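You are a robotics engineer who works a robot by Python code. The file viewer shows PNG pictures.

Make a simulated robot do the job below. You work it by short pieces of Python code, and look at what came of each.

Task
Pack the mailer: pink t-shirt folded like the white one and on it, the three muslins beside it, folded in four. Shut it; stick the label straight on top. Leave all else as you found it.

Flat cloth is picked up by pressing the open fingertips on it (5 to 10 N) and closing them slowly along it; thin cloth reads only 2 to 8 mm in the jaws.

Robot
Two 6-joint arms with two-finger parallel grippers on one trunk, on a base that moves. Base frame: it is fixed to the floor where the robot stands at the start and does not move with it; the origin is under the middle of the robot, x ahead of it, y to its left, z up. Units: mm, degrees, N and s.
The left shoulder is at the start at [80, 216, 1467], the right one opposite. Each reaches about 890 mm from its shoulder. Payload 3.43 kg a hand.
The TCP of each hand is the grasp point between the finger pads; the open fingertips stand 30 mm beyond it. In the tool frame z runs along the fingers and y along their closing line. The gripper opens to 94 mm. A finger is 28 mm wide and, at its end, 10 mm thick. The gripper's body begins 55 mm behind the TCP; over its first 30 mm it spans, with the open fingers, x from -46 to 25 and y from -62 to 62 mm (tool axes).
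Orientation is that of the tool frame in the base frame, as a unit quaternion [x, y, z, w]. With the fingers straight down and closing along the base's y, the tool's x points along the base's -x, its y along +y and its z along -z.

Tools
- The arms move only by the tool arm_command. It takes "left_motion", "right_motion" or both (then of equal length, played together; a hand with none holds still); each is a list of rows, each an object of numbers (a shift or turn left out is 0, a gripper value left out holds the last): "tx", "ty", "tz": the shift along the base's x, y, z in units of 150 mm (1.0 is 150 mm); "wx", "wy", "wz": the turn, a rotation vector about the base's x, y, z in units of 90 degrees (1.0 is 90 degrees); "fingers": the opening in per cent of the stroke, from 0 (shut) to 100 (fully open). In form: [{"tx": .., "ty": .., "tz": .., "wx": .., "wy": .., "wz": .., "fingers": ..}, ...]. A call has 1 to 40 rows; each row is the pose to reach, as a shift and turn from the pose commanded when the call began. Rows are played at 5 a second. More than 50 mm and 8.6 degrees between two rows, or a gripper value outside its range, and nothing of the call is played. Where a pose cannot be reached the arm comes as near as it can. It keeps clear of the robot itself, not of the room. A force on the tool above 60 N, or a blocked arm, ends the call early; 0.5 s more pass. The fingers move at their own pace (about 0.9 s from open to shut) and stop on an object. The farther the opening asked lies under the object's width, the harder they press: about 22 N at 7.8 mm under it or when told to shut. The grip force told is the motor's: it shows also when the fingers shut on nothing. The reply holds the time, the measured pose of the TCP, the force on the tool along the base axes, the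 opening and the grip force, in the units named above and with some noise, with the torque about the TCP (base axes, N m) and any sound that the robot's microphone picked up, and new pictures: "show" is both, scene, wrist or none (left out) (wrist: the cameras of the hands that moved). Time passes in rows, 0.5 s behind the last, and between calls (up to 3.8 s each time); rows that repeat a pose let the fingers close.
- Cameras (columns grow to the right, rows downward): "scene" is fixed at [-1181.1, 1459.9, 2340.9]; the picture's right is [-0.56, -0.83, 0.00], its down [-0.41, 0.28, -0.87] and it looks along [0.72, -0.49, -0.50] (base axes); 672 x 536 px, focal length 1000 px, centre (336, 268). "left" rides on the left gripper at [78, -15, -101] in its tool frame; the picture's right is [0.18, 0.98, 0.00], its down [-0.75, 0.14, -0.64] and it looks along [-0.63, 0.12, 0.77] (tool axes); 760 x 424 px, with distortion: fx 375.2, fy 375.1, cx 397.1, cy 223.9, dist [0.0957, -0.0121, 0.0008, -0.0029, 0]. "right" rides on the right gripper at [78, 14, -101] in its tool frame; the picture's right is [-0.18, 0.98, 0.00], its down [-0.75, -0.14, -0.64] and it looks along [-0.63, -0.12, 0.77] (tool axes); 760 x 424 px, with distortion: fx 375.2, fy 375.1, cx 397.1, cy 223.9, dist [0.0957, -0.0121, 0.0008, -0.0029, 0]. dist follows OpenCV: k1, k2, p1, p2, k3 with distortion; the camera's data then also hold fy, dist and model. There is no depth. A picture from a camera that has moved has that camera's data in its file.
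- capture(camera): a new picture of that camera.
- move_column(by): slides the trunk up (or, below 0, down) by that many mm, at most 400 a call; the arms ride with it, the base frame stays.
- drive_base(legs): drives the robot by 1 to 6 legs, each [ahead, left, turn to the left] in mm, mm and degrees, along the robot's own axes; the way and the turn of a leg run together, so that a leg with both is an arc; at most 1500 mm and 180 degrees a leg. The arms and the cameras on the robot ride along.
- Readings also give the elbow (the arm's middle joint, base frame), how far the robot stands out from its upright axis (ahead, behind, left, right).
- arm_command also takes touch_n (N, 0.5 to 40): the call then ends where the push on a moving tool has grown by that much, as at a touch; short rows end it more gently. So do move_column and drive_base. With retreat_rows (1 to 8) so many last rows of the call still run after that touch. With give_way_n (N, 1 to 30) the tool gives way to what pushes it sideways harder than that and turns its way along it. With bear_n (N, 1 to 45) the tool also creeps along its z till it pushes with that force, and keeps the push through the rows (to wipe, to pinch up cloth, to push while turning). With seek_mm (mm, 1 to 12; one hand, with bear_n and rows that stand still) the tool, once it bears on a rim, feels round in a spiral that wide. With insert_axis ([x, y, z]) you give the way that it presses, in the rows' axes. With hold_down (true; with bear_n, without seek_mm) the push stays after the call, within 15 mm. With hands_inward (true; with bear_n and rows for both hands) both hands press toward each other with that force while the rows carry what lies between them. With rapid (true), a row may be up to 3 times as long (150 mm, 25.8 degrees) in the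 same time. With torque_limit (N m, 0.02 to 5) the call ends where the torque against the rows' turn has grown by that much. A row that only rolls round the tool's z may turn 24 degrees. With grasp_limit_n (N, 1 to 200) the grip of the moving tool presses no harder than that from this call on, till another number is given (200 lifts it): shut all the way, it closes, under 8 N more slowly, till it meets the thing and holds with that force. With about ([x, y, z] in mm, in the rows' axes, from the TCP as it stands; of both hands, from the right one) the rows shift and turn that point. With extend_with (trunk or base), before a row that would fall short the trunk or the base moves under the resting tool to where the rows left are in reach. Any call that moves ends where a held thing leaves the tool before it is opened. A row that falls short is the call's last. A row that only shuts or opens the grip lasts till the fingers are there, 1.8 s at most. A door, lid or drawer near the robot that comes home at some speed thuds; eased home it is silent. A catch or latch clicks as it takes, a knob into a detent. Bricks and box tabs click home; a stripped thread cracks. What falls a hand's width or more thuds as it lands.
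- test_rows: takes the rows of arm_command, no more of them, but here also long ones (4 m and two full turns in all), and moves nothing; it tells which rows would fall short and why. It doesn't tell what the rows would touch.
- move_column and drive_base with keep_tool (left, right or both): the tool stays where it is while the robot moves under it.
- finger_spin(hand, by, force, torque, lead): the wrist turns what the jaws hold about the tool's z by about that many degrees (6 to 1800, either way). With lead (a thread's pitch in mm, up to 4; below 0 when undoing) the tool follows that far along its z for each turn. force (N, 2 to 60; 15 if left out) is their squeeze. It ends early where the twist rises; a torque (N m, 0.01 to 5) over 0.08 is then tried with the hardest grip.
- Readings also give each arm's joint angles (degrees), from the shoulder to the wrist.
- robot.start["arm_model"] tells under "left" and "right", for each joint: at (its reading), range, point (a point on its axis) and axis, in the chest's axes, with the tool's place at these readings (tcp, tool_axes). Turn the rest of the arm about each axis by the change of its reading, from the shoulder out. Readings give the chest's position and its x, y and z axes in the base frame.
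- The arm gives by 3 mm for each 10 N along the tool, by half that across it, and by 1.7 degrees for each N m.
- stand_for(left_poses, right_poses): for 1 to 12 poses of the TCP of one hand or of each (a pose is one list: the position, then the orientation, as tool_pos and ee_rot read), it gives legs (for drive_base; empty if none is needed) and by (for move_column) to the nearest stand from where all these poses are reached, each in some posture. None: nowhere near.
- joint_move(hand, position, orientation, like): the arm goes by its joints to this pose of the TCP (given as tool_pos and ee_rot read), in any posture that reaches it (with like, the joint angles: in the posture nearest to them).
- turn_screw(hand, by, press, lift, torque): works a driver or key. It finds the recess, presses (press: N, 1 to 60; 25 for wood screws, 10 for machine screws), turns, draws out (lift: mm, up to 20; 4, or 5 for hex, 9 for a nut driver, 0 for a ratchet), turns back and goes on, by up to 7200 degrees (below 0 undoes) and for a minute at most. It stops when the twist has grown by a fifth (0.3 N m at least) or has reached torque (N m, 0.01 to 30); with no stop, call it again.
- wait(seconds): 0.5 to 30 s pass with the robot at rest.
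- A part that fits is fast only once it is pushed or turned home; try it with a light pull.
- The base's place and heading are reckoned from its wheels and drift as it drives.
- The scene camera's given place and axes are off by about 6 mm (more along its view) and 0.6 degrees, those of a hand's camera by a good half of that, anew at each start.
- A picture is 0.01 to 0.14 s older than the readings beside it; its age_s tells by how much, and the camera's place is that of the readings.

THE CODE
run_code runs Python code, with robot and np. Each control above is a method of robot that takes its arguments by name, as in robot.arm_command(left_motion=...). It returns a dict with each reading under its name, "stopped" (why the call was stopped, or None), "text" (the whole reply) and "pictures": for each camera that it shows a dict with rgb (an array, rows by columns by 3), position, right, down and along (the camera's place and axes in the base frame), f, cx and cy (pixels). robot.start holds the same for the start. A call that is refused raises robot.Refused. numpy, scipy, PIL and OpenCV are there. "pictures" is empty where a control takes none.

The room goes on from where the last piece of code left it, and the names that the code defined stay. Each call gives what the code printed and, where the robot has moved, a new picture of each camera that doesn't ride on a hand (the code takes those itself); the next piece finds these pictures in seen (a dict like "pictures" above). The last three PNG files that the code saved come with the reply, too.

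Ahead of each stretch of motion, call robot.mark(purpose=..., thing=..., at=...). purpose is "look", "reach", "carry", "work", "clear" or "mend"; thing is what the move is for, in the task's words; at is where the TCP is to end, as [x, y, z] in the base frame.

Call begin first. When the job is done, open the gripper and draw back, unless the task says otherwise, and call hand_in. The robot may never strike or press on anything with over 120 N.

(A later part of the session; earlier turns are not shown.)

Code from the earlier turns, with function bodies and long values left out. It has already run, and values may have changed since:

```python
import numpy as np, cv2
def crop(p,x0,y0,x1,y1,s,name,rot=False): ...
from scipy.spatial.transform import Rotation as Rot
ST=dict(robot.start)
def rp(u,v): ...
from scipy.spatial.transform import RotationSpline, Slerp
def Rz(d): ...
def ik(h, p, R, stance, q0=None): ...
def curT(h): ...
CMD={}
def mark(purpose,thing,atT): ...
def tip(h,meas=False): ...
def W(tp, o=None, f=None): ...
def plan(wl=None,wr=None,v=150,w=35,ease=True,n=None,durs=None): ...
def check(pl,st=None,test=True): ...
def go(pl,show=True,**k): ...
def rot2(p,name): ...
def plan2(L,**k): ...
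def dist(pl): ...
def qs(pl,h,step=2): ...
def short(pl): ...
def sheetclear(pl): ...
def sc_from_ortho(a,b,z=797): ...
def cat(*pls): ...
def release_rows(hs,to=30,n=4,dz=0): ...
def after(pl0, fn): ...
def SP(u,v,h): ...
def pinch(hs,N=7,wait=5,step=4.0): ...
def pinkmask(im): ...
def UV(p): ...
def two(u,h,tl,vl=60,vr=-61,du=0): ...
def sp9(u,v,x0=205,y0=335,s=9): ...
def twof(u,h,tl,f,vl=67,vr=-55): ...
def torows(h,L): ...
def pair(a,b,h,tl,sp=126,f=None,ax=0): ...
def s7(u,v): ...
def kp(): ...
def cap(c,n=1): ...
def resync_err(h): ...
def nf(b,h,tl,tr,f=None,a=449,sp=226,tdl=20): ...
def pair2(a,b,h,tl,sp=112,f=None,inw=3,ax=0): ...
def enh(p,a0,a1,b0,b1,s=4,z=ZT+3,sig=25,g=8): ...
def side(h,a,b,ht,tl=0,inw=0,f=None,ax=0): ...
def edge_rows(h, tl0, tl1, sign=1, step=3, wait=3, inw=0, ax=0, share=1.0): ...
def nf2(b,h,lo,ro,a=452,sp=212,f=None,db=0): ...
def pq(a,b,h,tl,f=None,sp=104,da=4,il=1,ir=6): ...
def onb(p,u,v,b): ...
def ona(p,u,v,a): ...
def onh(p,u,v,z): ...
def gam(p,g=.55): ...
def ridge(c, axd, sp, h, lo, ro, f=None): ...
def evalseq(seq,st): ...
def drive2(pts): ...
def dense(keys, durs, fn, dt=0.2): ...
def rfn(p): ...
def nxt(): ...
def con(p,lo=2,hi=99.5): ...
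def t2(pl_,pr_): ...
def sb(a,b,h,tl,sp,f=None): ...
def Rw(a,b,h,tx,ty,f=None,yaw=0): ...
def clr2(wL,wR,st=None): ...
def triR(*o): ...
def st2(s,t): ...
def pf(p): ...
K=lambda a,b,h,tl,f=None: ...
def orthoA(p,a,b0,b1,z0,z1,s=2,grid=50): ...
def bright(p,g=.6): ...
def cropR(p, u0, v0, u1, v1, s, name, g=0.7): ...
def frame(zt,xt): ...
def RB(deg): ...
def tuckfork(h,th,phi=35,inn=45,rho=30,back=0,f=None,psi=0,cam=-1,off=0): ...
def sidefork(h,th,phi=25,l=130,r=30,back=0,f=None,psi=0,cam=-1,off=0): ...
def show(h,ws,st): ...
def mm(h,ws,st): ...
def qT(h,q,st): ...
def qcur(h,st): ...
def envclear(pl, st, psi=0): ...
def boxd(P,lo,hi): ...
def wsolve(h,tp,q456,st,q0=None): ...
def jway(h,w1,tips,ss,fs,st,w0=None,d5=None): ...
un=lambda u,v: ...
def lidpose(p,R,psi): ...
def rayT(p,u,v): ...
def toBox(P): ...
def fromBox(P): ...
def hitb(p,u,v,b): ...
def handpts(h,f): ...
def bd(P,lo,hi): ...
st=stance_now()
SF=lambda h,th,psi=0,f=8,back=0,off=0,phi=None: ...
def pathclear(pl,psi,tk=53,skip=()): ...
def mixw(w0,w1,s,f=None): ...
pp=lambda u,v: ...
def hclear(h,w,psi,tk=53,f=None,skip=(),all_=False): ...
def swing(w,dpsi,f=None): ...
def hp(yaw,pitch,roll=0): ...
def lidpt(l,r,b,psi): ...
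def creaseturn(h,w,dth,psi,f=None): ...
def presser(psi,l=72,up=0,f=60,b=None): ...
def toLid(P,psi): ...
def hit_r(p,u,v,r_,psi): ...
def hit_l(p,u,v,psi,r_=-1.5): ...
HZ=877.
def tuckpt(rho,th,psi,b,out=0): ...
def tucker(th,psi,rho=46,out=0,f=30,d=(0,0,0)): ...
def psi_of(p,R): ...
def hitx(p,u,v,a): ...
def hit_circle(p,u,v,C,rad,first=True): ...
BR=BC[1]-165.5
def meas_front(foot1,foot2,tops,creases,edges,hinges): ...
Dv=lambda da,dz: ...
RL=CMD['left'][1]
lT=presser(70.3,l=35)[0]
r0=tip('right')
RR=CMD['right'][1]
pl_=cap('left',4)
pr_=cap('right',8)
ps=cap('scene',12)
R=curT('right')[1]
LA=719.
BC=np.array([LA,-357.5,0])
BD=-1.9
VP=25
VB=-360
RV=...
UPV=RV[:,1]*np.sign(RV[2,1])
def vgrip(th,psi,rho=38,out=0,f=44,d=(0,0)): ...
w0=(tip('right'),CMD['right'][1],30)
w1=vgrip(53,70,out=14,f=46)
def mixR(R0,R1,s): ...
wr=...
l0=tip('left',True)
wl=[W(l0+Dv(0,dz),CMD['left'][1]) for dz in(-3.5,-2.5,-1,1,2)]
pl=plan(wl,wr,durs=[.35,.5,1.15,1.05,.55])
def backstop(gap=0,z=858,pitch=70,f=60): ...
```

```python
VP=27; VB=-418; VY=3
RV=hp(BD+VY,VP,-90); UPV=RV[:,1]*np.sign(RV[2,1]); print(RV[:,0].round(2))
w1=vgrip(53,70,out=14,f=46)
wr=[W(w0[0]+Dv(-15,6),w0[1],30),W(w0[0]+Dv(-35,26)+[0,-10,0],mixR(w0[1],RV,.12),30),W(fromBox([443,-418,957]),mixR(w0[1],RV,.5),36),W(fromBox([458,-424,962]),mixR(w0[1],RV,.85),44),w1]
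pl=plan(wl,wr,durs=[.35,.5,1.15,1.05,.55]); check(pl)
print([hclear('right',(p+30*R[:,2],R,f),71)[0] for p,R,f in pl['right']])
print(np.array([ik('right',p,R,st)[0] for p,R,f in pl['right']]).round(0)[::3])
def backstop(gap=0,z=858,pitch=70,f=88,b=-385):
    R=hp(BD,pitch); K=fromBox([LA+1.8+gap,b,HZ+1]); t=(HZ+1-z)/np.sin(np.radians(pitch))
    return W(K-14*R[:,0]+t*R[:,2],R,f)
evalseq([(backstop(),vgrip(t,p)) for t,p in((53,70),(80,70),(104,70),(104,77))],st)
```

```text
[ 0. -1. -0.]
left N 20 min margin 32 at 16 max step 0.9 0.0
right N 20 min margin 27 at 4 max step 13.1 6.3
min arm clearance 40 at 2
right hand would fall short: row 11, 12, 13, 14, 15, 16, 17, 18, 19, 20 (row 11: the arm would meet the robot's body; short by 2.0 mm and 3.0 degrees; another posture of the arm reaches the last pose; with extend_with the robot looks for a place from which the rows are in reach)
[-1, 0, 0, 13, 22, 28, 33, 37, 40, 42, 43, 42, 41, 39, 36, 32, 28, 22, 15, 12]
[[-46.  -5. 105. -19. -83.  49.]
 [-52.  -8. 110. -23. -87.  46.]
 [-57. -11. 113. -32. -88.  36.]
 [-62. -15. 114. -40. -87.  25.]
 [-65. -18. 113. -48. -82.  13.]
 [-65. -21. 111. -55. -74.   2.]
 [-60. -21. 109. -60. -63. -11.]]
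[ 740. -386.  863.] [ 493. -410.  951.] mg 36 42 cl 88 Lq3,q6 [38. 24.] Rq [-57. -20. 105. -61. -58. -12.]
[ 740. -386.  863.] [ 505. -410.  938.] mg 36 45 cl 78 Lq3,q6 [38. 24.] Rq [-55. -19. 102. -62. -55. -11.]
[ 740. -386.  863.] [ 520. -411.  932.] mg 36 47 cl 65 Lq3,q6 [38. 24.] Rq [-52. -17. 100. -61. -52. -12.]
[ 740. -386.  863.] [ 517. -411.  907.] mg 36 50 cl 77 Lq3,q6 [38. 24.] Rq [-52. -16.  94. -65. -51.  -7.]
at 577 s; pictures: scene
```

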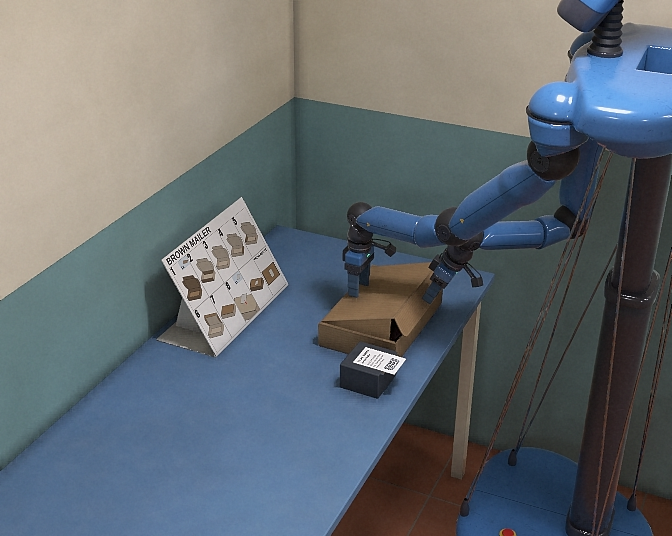

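```python
def tryV(vp,vb,vy,mid):
    global VP,VB,VY,RV,UPV
    VP,VB,VY=vp,vb,vy; RV=hp(BD+VY,VP,-90); UPV=RV[:,1]*np.sign(RV[2,1])
    w1=vgrip(53,70,out=12,f=46)
    wr=[W(w0[0]+Dv(-15,6),w0[1],30),W(w0[0]+Dv(-29,30)+[0,-12,0],mixR(w0[1],RV,.1),30),W(fromBox([mid[0],vb,mid[1]]),mixR(w0[1],RV,.5),36),W(fromBox([mid[0]+8,vb-3,mid[1]-4]),mixR(w0[1],RV,.85),44),w1]
    pl=plan(wl,wr,durs=[.35,.5,1.15,1.05,.55])
    cl=[hclear('right',(p+30*R[:,2],R,f),70)[0] for p,R,f in pl['right']]
    print(vp,vb,vy,mid,min(cl[4:-2]),short(pl)[:150]); return pl
for args in [(27,-418,3,(466,975)),(27,-425,8,(466,975)),(30,-425,8,(466,975)),(30,-430,12,(466,975)),(30,-440,6,(468,978))]:
    tryV(*args)
```

```text
27 -418 3 (466, 975) 17 every row is in reach
27 -425 8 (466, 975) 16 every row is in reach
30 -425 8 (466, 975) 18 every row is in reach
30 -430 12 (466, 975) 17 every row is in reach
30 -440 6 (468, 978) 19 every row is in reach
at 577 s; pictures: scene
```

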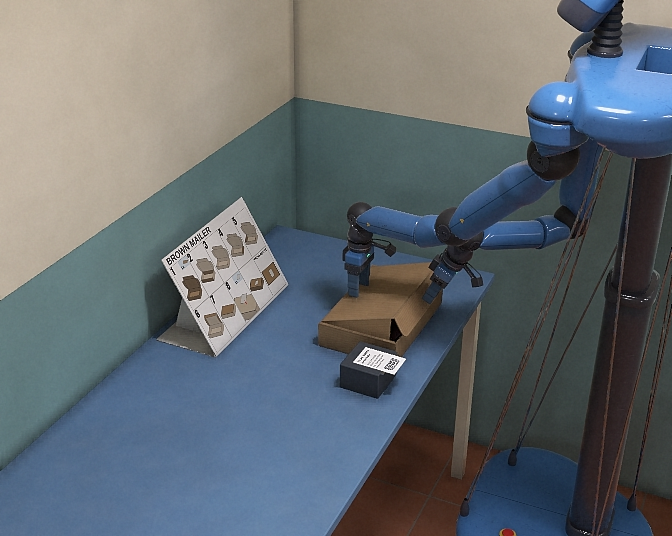

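```python
pl=tryV(27,-421,4,(466,975))
mark('mend','mailer lid: regrip to fold the tuck and press the lid with one hand',pl['right'][-1][0])
r=go(pl)
pl_=cap('left',4); pr_=cap('right',8); ps=cap('scene',12)
rot2(bright(pl_,.8),'/tmp/l.png'); rot2(bright(pr_,.8),'/tmp/r.png'); crop(bright(ps,.8),305,200,485,380,6,'/tmp/s.png')
```

```text
27 -421 4 (466, 975) 17 every row is in reach
t 581.3 stopped None base [266.3, -293.7, 30.9] chest [268.4, -293.6, 1472.7]
  left T [ 686.9 -357.1  924.6] F [-0.5 -0.7  0.9] w 59.8 gf 0.1 q [-19.9, 37.0, 0.0, 45.9, -0.1, -83.0, 17.3]
  right T [ 459.4 -412.9  976.7] F [-0.9  2.8  0.8] w 45.1 gf 0.0 q [-57.8, -21.8, 0.0, 109.1, -59.4, -58.8, -14.4]
  >> ["left joints allow a turn about the tool's z of: [190.0, -150.0]", "right joints allow a turn about the tool's z of: [180.0, -150.0]"]
at 581 s; pictures: scene, l.png, r.png, s.png
```

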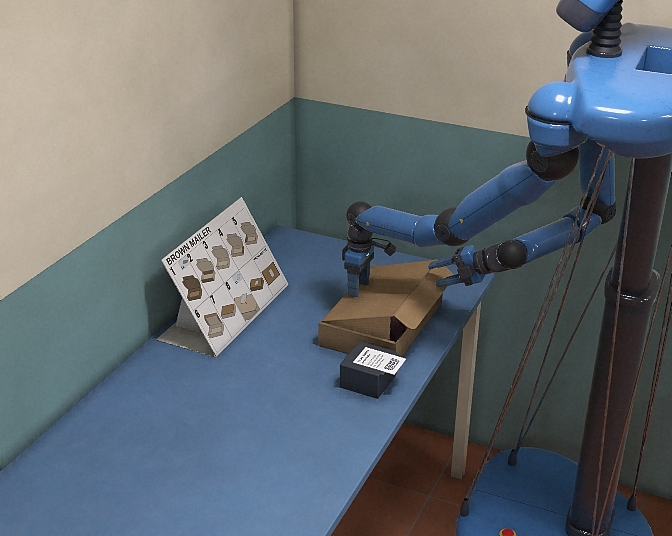

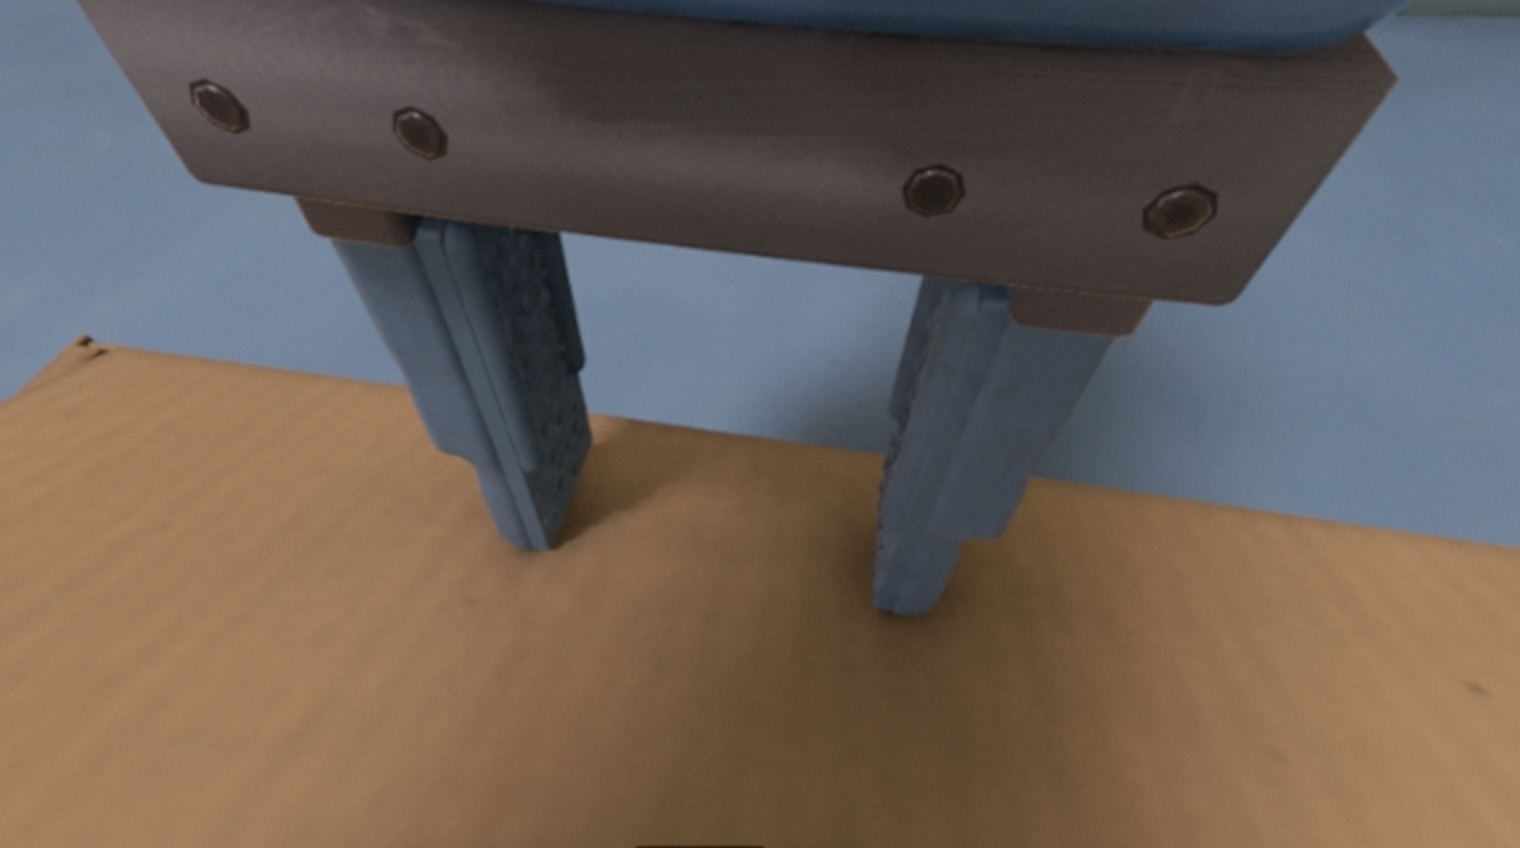

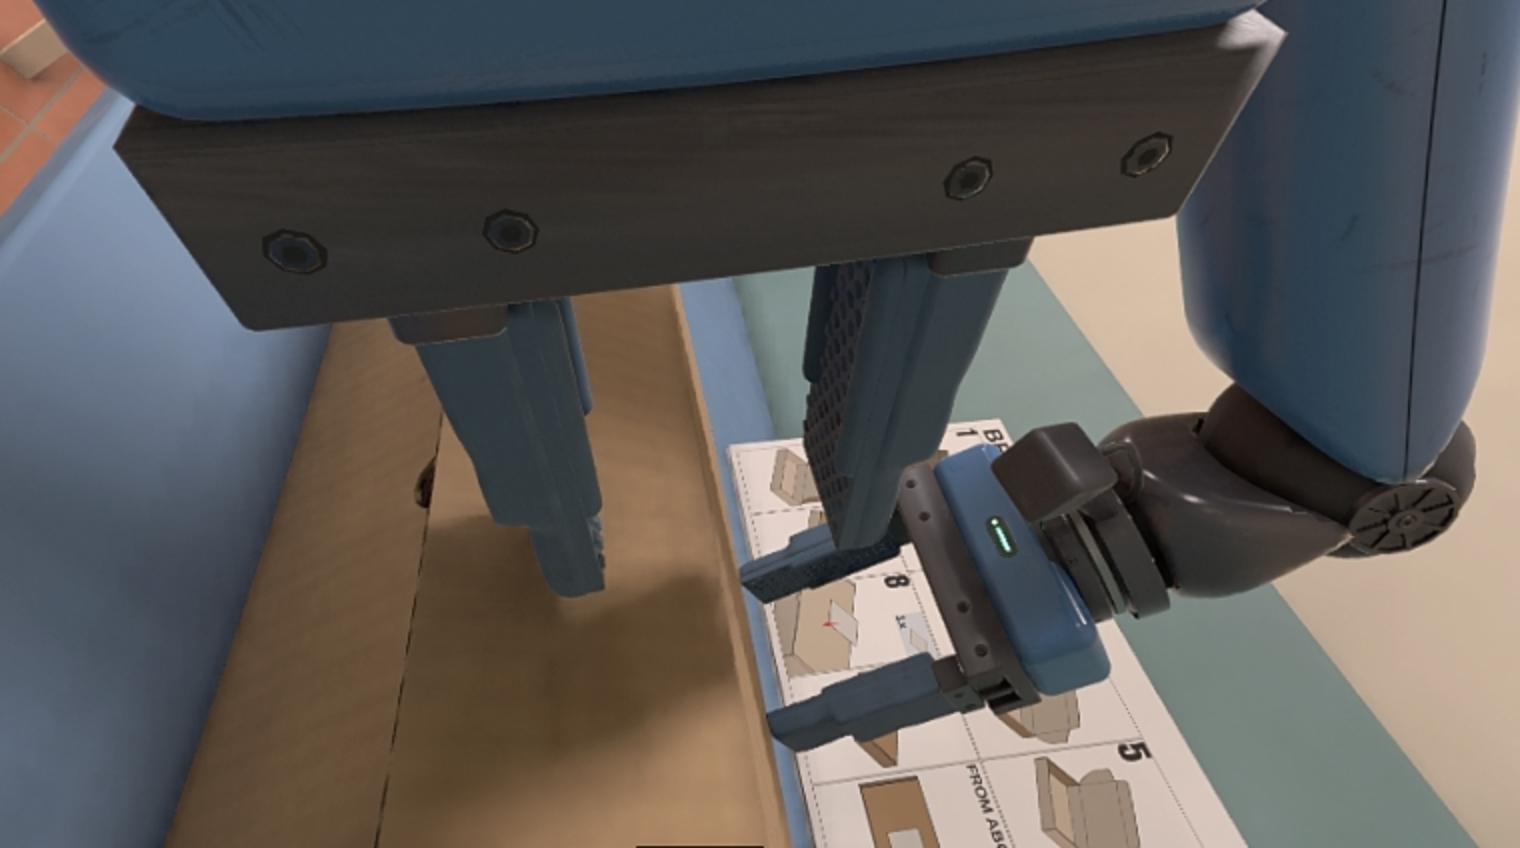

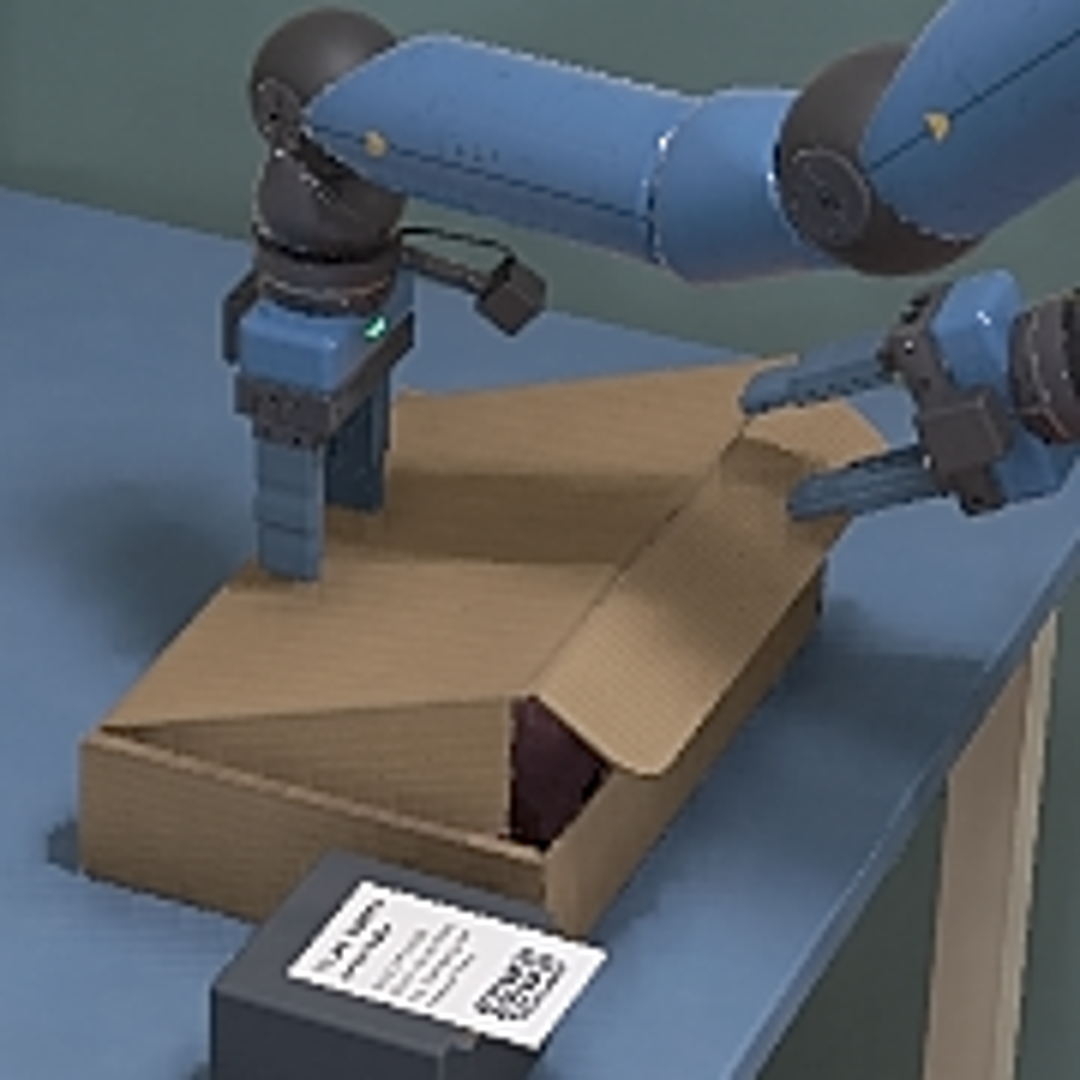

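```python
Hh=[toBox(onh(pl_,u,v,878.5)).round(1) for u,v in [(115,346),(700,428),(1500,545)]]; print(Hh); aH=np.mean([x[0] for x in Hh])
Cs=[hit_circle(pr_,u,v,(aH,HZ),215.5)[0] for u,v in [(676,300),(722,570),(778,840)]]; print(Cs); C=np.mean(Cs,0); print('alpha',np.degrees(np.arctan2(C[2]-HZ,aH-C[0])))
print([hit_circle(pr_,u,v,(C[0]+.5,C[2]-1),65) for u,v in[(432,480),(405,660),(380,840)]])
print('foot',[toBox(onh(pr_,u,v,801)).round(1) for u,v in[(330,330),(168,840)]])
```

```text
[array([ 718.6, -192.2,  878.5]), array([ 719.3, -346.3,  878.5]), array([ 719.8, -513.1,  878.5])]
[array([ 516.9, -313.7,  951.3]), array([ 516.8, -416. ,  951. ]), array([ 517.4, -471.7,  952.6])]
alpha 20.259431108761056
[[], [], []]
foot [array([ 500.4, -242.7,  801. ]), array([ 502.9, -431.9,  801. ])]
at 581 s; pictures: none, as the robot has not moved
```

```python
LA=719.2; BC=np.array([LA,-357.5,0]); PSI0=70.5
l0=tip('left'); R0l=CMD['left'][1]; bs=backstop(gap=.5); bs5=backstop(gap=7); bsu=backstop(gap=7,z=886)
wl=[W(l0,R0l,60),W(l0+Dv(7,5),R0l,62),W(fromBox([722,-374,898]),hp(BD,79),80),W(bsu[0],bsu[1],88),bs5,bs]
wg=vgrip(58,PSI0,f=46)
wr=[wg]*6
pl=plan(wl,wr,durs=[.5,.25,.55,.45,.45,.3]); check(pl)
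print([hclear('left',(p+30*R[:,2],R,f),70)[0] for p,R,f in pl['left']])
if 'every row' in short(pl):
    mark('mend','mailer: stop it from behind',pl['left'][-1][0]); r=go(pl)
    pl_=cap('left',4); pr_=cap('right',8); ps=cap('scene',12)
    rot2(bright(pl_,.8),'/tmp/l.png'); rot2(bright(pr_,.8),'/tmp/r.png'); crop(bright(ps,.8),305,200,485,380,6,'/tmp/s.png')
```

```text
left N 15 min margin 24 at 12 max step 15.8 3.7
right N 15 min margin 39 at 0 max step 7.6 0.0
min arm clearance 88 at 14
every row is in reach
[-1, -1, -1, 2, 7, 9, 11, 12, 12, 10, 10, 8, 9, 5, 3]
t 584.8 stopped None base [266.3, -293.7, 30.9] chest [268.2, -293.7, 1472.7]
  left T [ 731.2 -385.4  891.8] F [ 4.5 -0.1  1.7] w 87.1 gf 0.5 q [-23.4, 37.0, 0.0, 37.4, -8.7, -55.9, 24.9]
  right T [ 466.9 -413.4  962.1] F [-1.4  0.1  2.8] w 45.1 gf 0.1 q [-56.0, -20.7, 0.0, 105.8, -60.1, -56.2, -13.1]
  >> ["left joints allow a turn about the tool's z of: [190.0, -140.0]", "right joints allow a turn about the tool's z of: [180.0, -160.0]"]
at 585 s; pictures: scene, l.png, r.png, s.png
```

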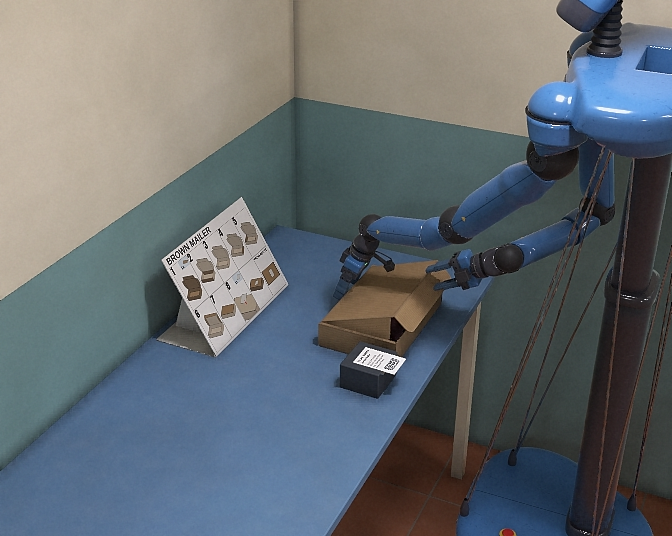

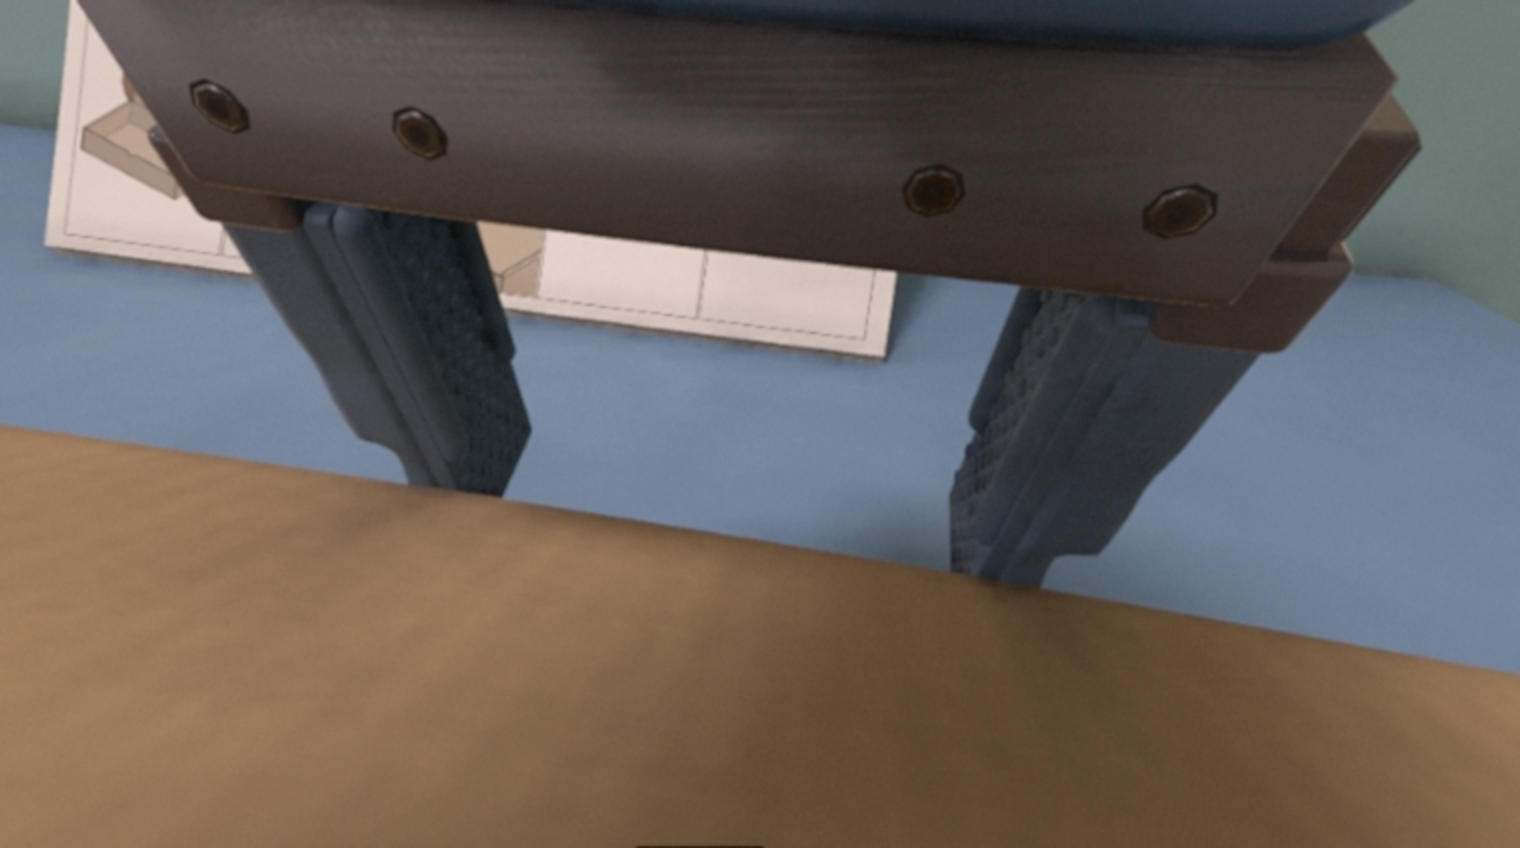

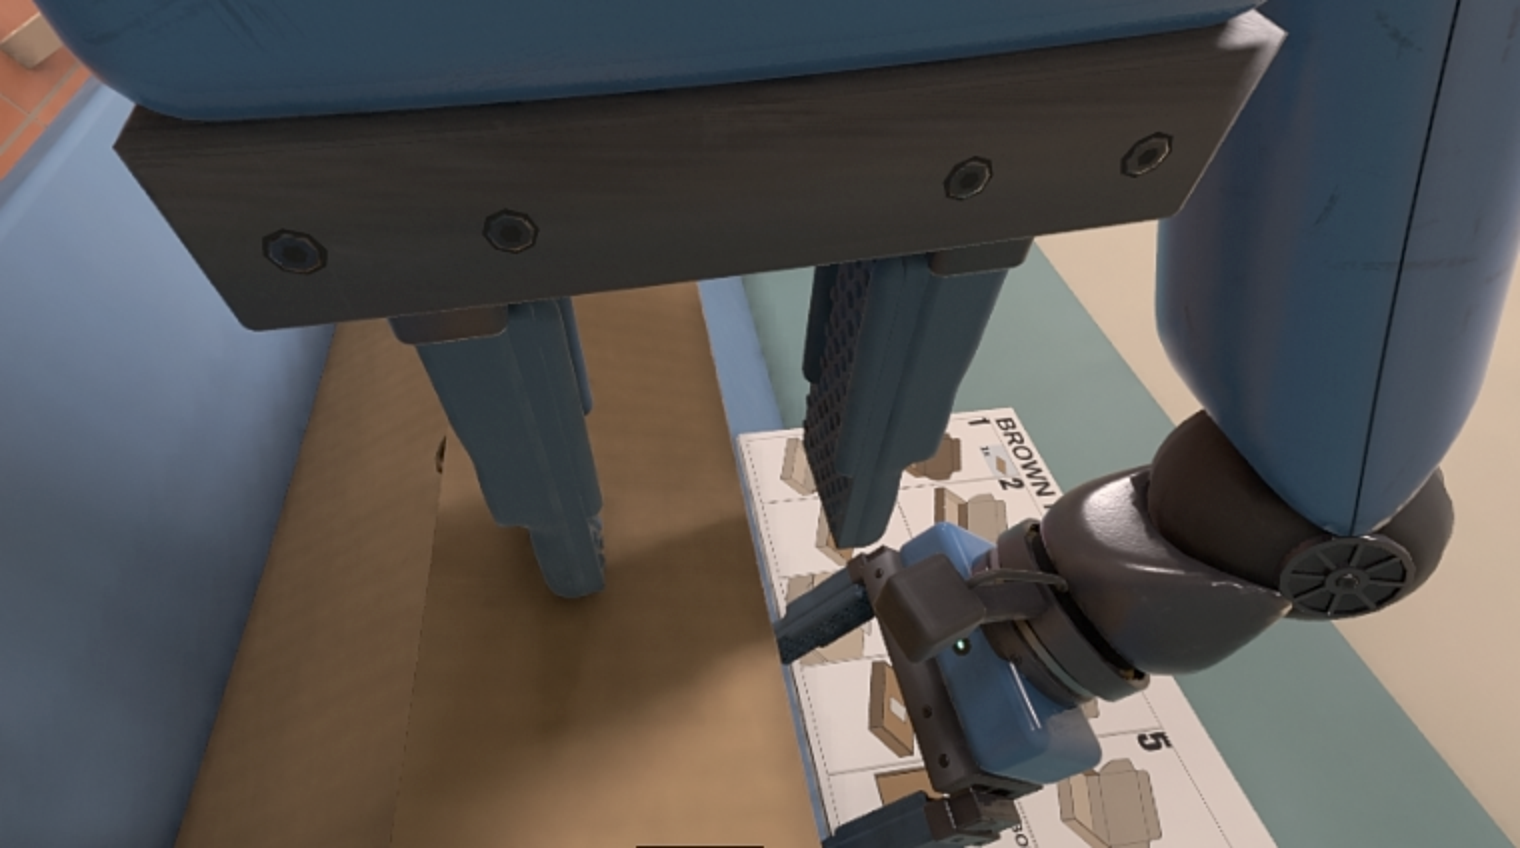

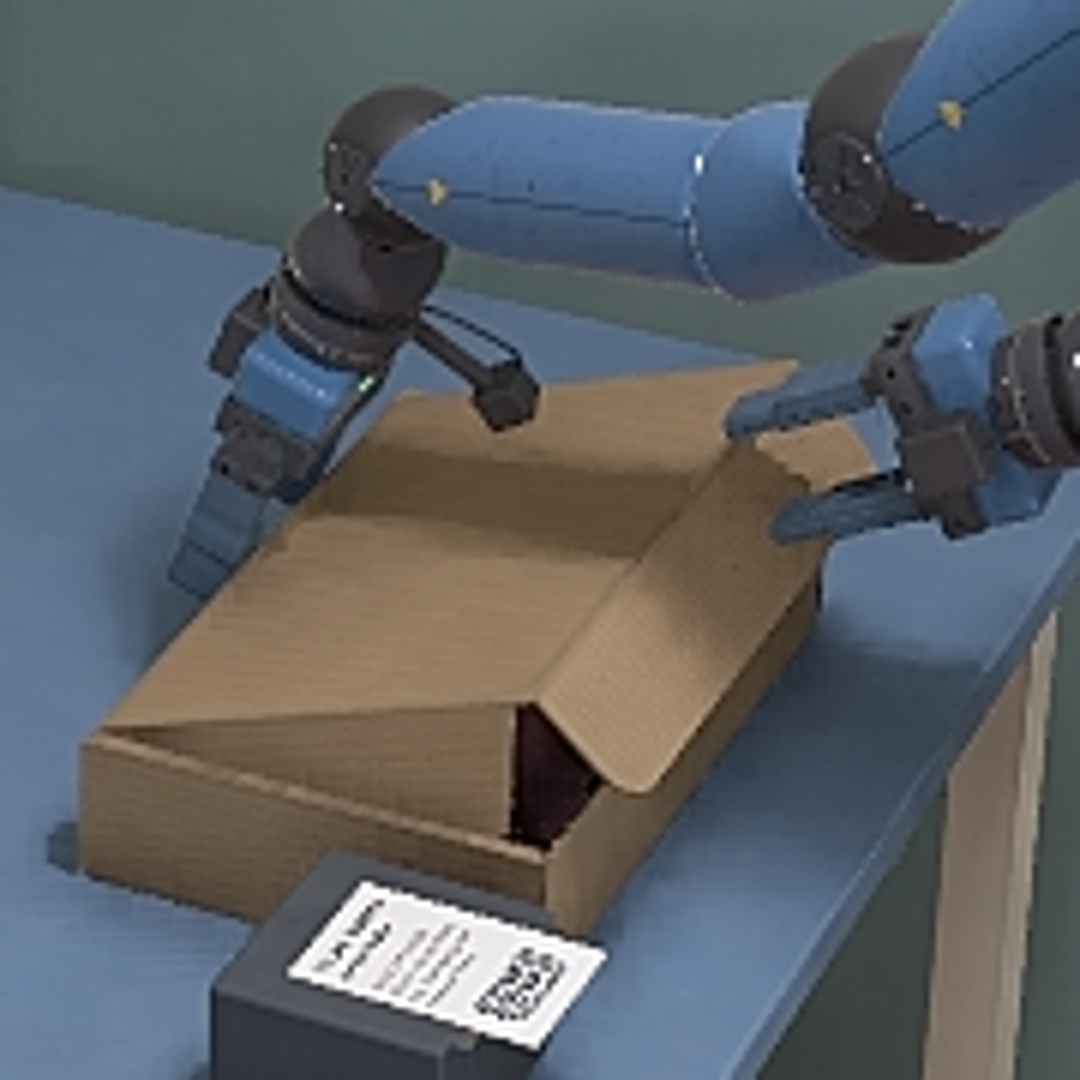

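```python
wr=[vgrip(t,70.7,rho,f=46) for t,rho in((66,39),(75,38.5),(84,37),(92,35.5))]
pl=plan(None,wr,durs=[.3,.3,.3,.3]); print(short(pl))
mark('work','mailer lid: push the tuck flap in',vgrip(105,70.7,35,f=46)[0]-30*RV[:,2]); r=go(pl)
pl_=cap('left',4); pr_=cap('right',8); ps=cap('scene',16)
rot2(bright(pl_,.8),'/tmp/l.png'); rot2(bright(pr_,.8),'/tmp/r.png'); crop(bright(ps,.8),305,200,485,380,6,'/tmp/s.png')
```

```text
every row is in reach
t 586.6 stopped None base [266.3, -293.7, 30.9] chest [267.6, -293.9, 1472.7]
  left T [ 731.5 -385.6  892.3] F [ 7.  -0.7  1.6] w 86.8 gf 0.1 q [-23.4, 37.1, 0.0, 37.2, -8.8, -55.7, 25.2]
  right T [ 483.2 -413.7  950.8] F [-6.8  1.3  3.2] w 45.5 gf 0.6 q [-52.4, -18.9, 0.0, 102.5, -59.8, -52.5, -13.9]
  >> ["right joints allow a turn about the tool's z of: [180.0, -160.0]"]
at 587 s; pictures: scene, l.png, r.png, s.png
```

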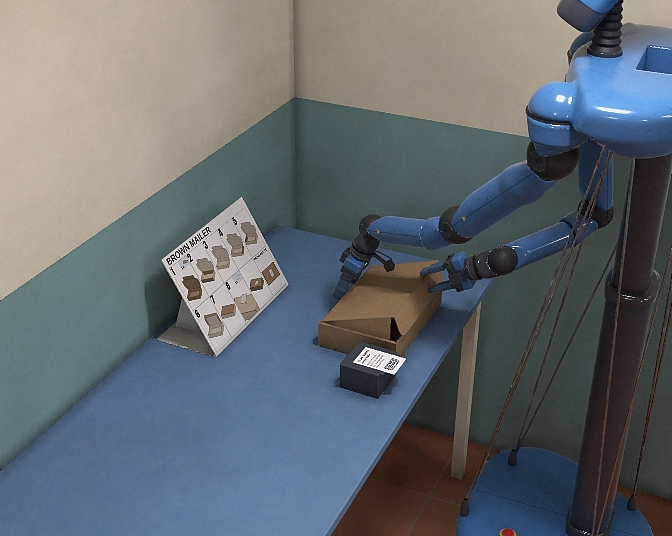

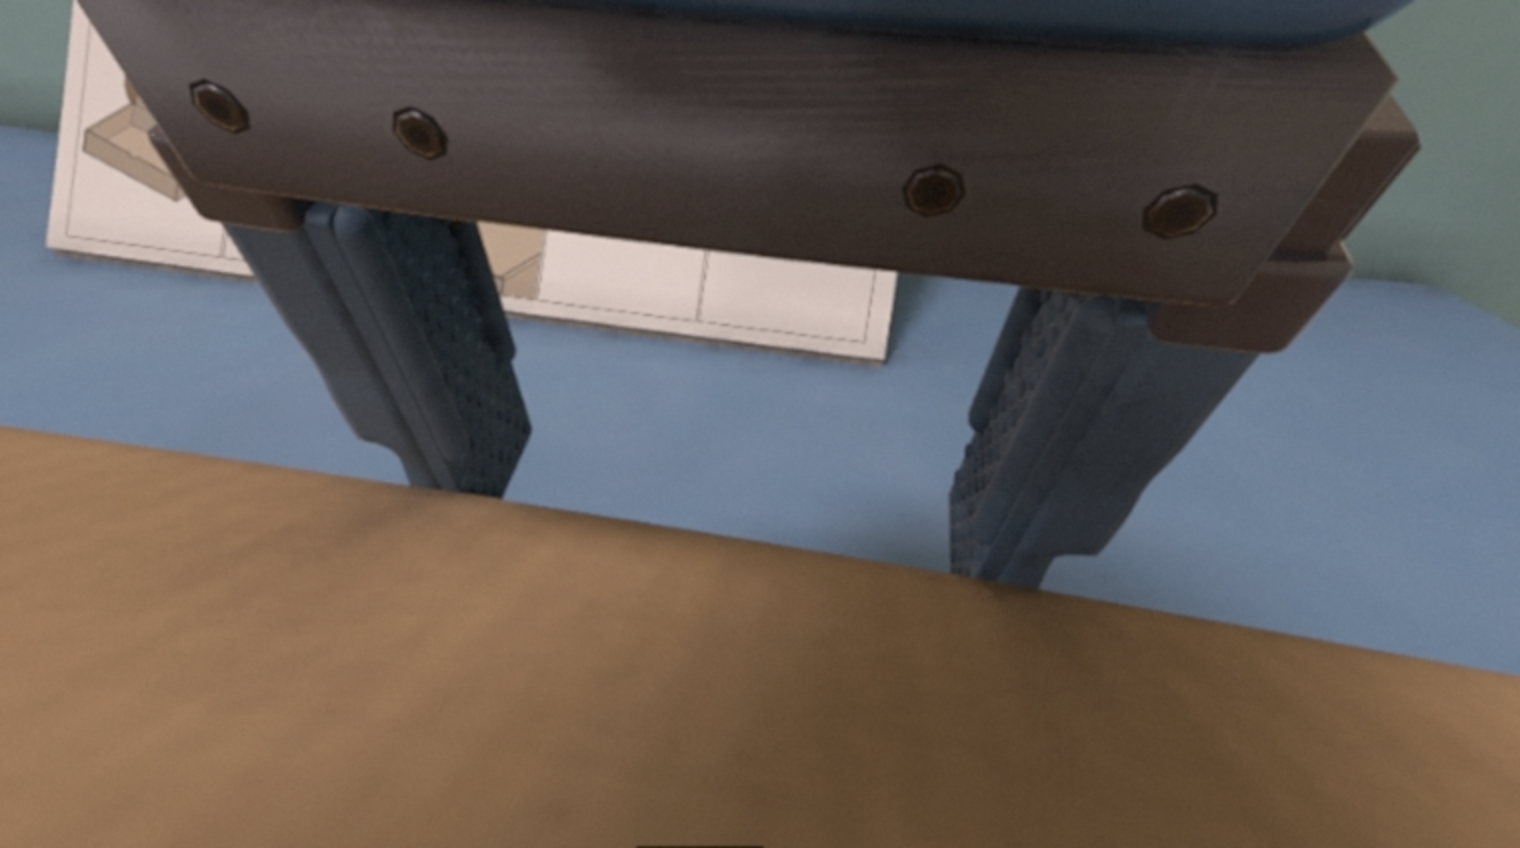

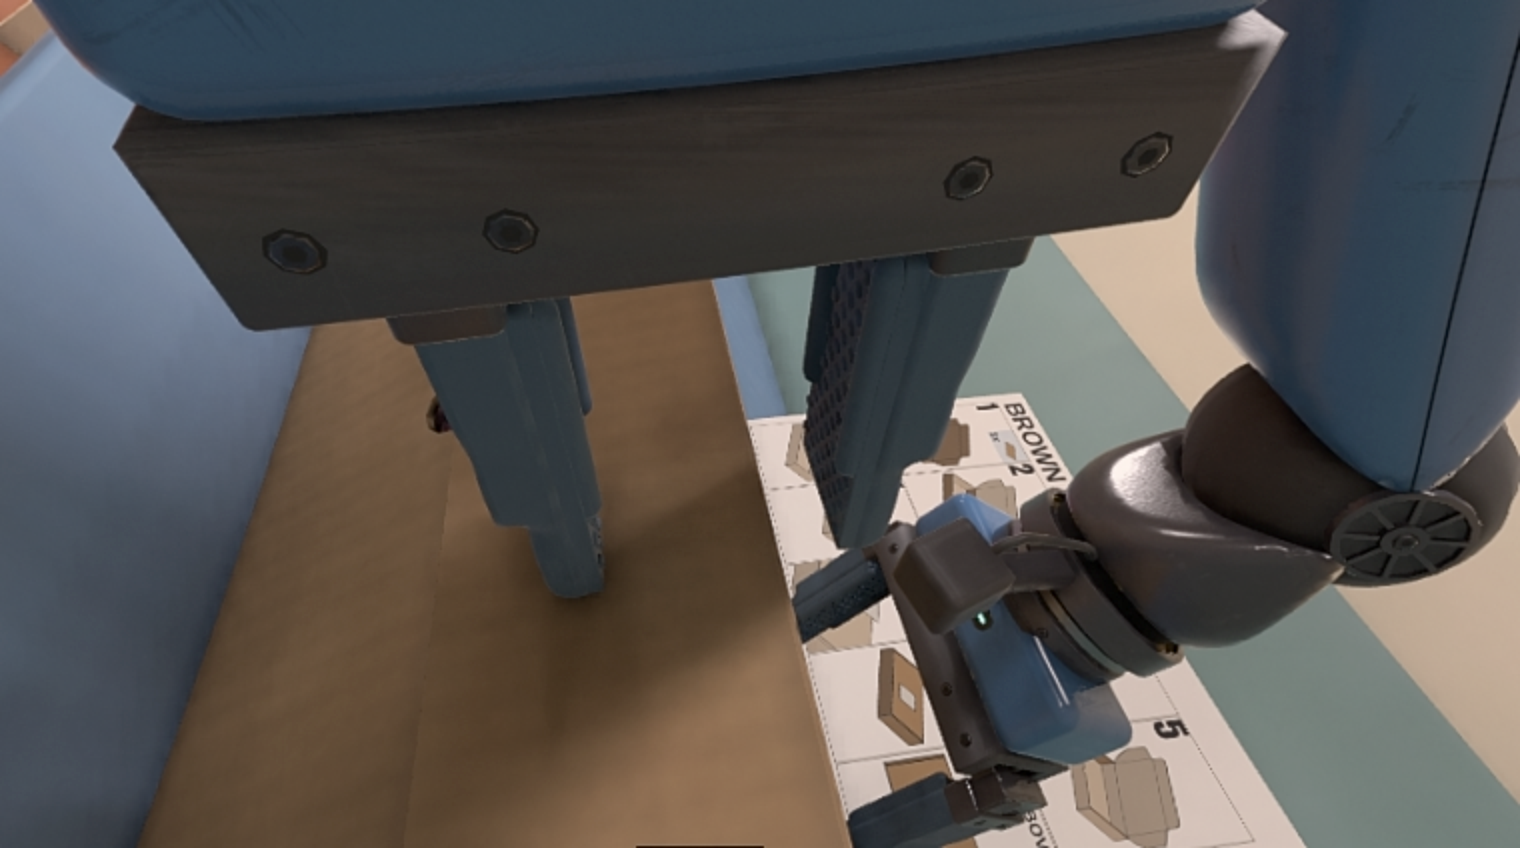

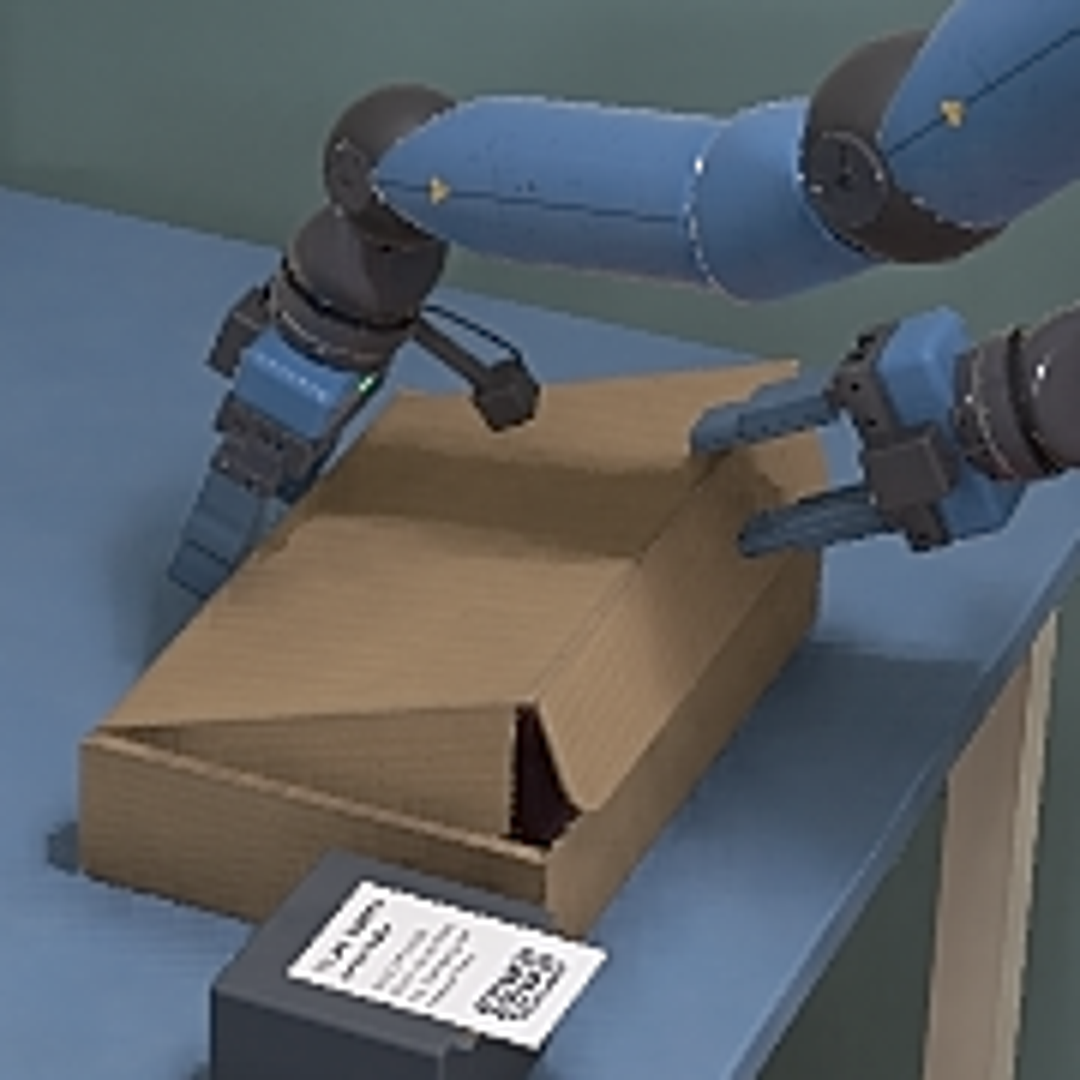

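```python
def C12():
    R=curT('right')[1]; u=R[:,1]*np.sign(R[2,1]); w=ST['right_grip_width']; t=tip('right',True)
    return toBox(t-u*w/2).round(1),toBox(t+u*w/2).round(1)
print(C12(),toBox(tip('right')-UPV*23))
Cs=[hit_circle(pr_,u,v,(LA+.5,HZ),215.5)[0] for u,v in [(715,300),(780,570),(842,840)]]; print(Cs)
r0=tip('right')
pl=plan(None,[W(r0+Dv(6,-1),RV,46),W(r0+Dv(11.5,-1.5),RV,46)],durs=[.4,.45]); r=go(pl)
print(C12())
pl_=cap('left',4); pr_=cap('right',8); ps=cap('scene',16)
rot2(bright(pl_,.8),'/tmp/l.png'); rot2(bright(pr_,.8),'/tmp/r.png'); crop(bright(ps,.8),360,270,450,360,12,'/tmp/s.png')
```

```text
(array([ 501.2, -420.2,  916.7]), array([ 522.2, -418.9,  957. ])) [ 504.3 -421.   914.6]
[array([ 515.8, -356.2,  946.7]), array([ 515.9, -437.2,  947. ]), array([ 515.8, -481. ,  946.7])]
t 588.2 stopped None base [266.3, -293.7, 30.9] chest [267.6, -293.9, 1472.7]
  left T [ 732.5 -385.7  893.5] F [ 7.8 -0.7  3.6] w 86.8 gf 0.0 q [-23.4, 37.1, 0.0, 37.4, -8.8, -55.7, 25.4]
  right T [ 494.1 -414.2  948.9] F [-7.7  2.8  2.1] w 45.8 gf 0.9 q [-50.2, -17.8, 0.0, 101.4, -59.1, -50.6, -15.3]
  >> ["right joints allow a turn about the tool's z of: [180.0, -150.0]"]
(array([ 512. , -420.4,  914.7]), array([ 533.3, -419.1,  955.2]))
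at 588 s; pictures: scene, l.png, r.png, s.png
```

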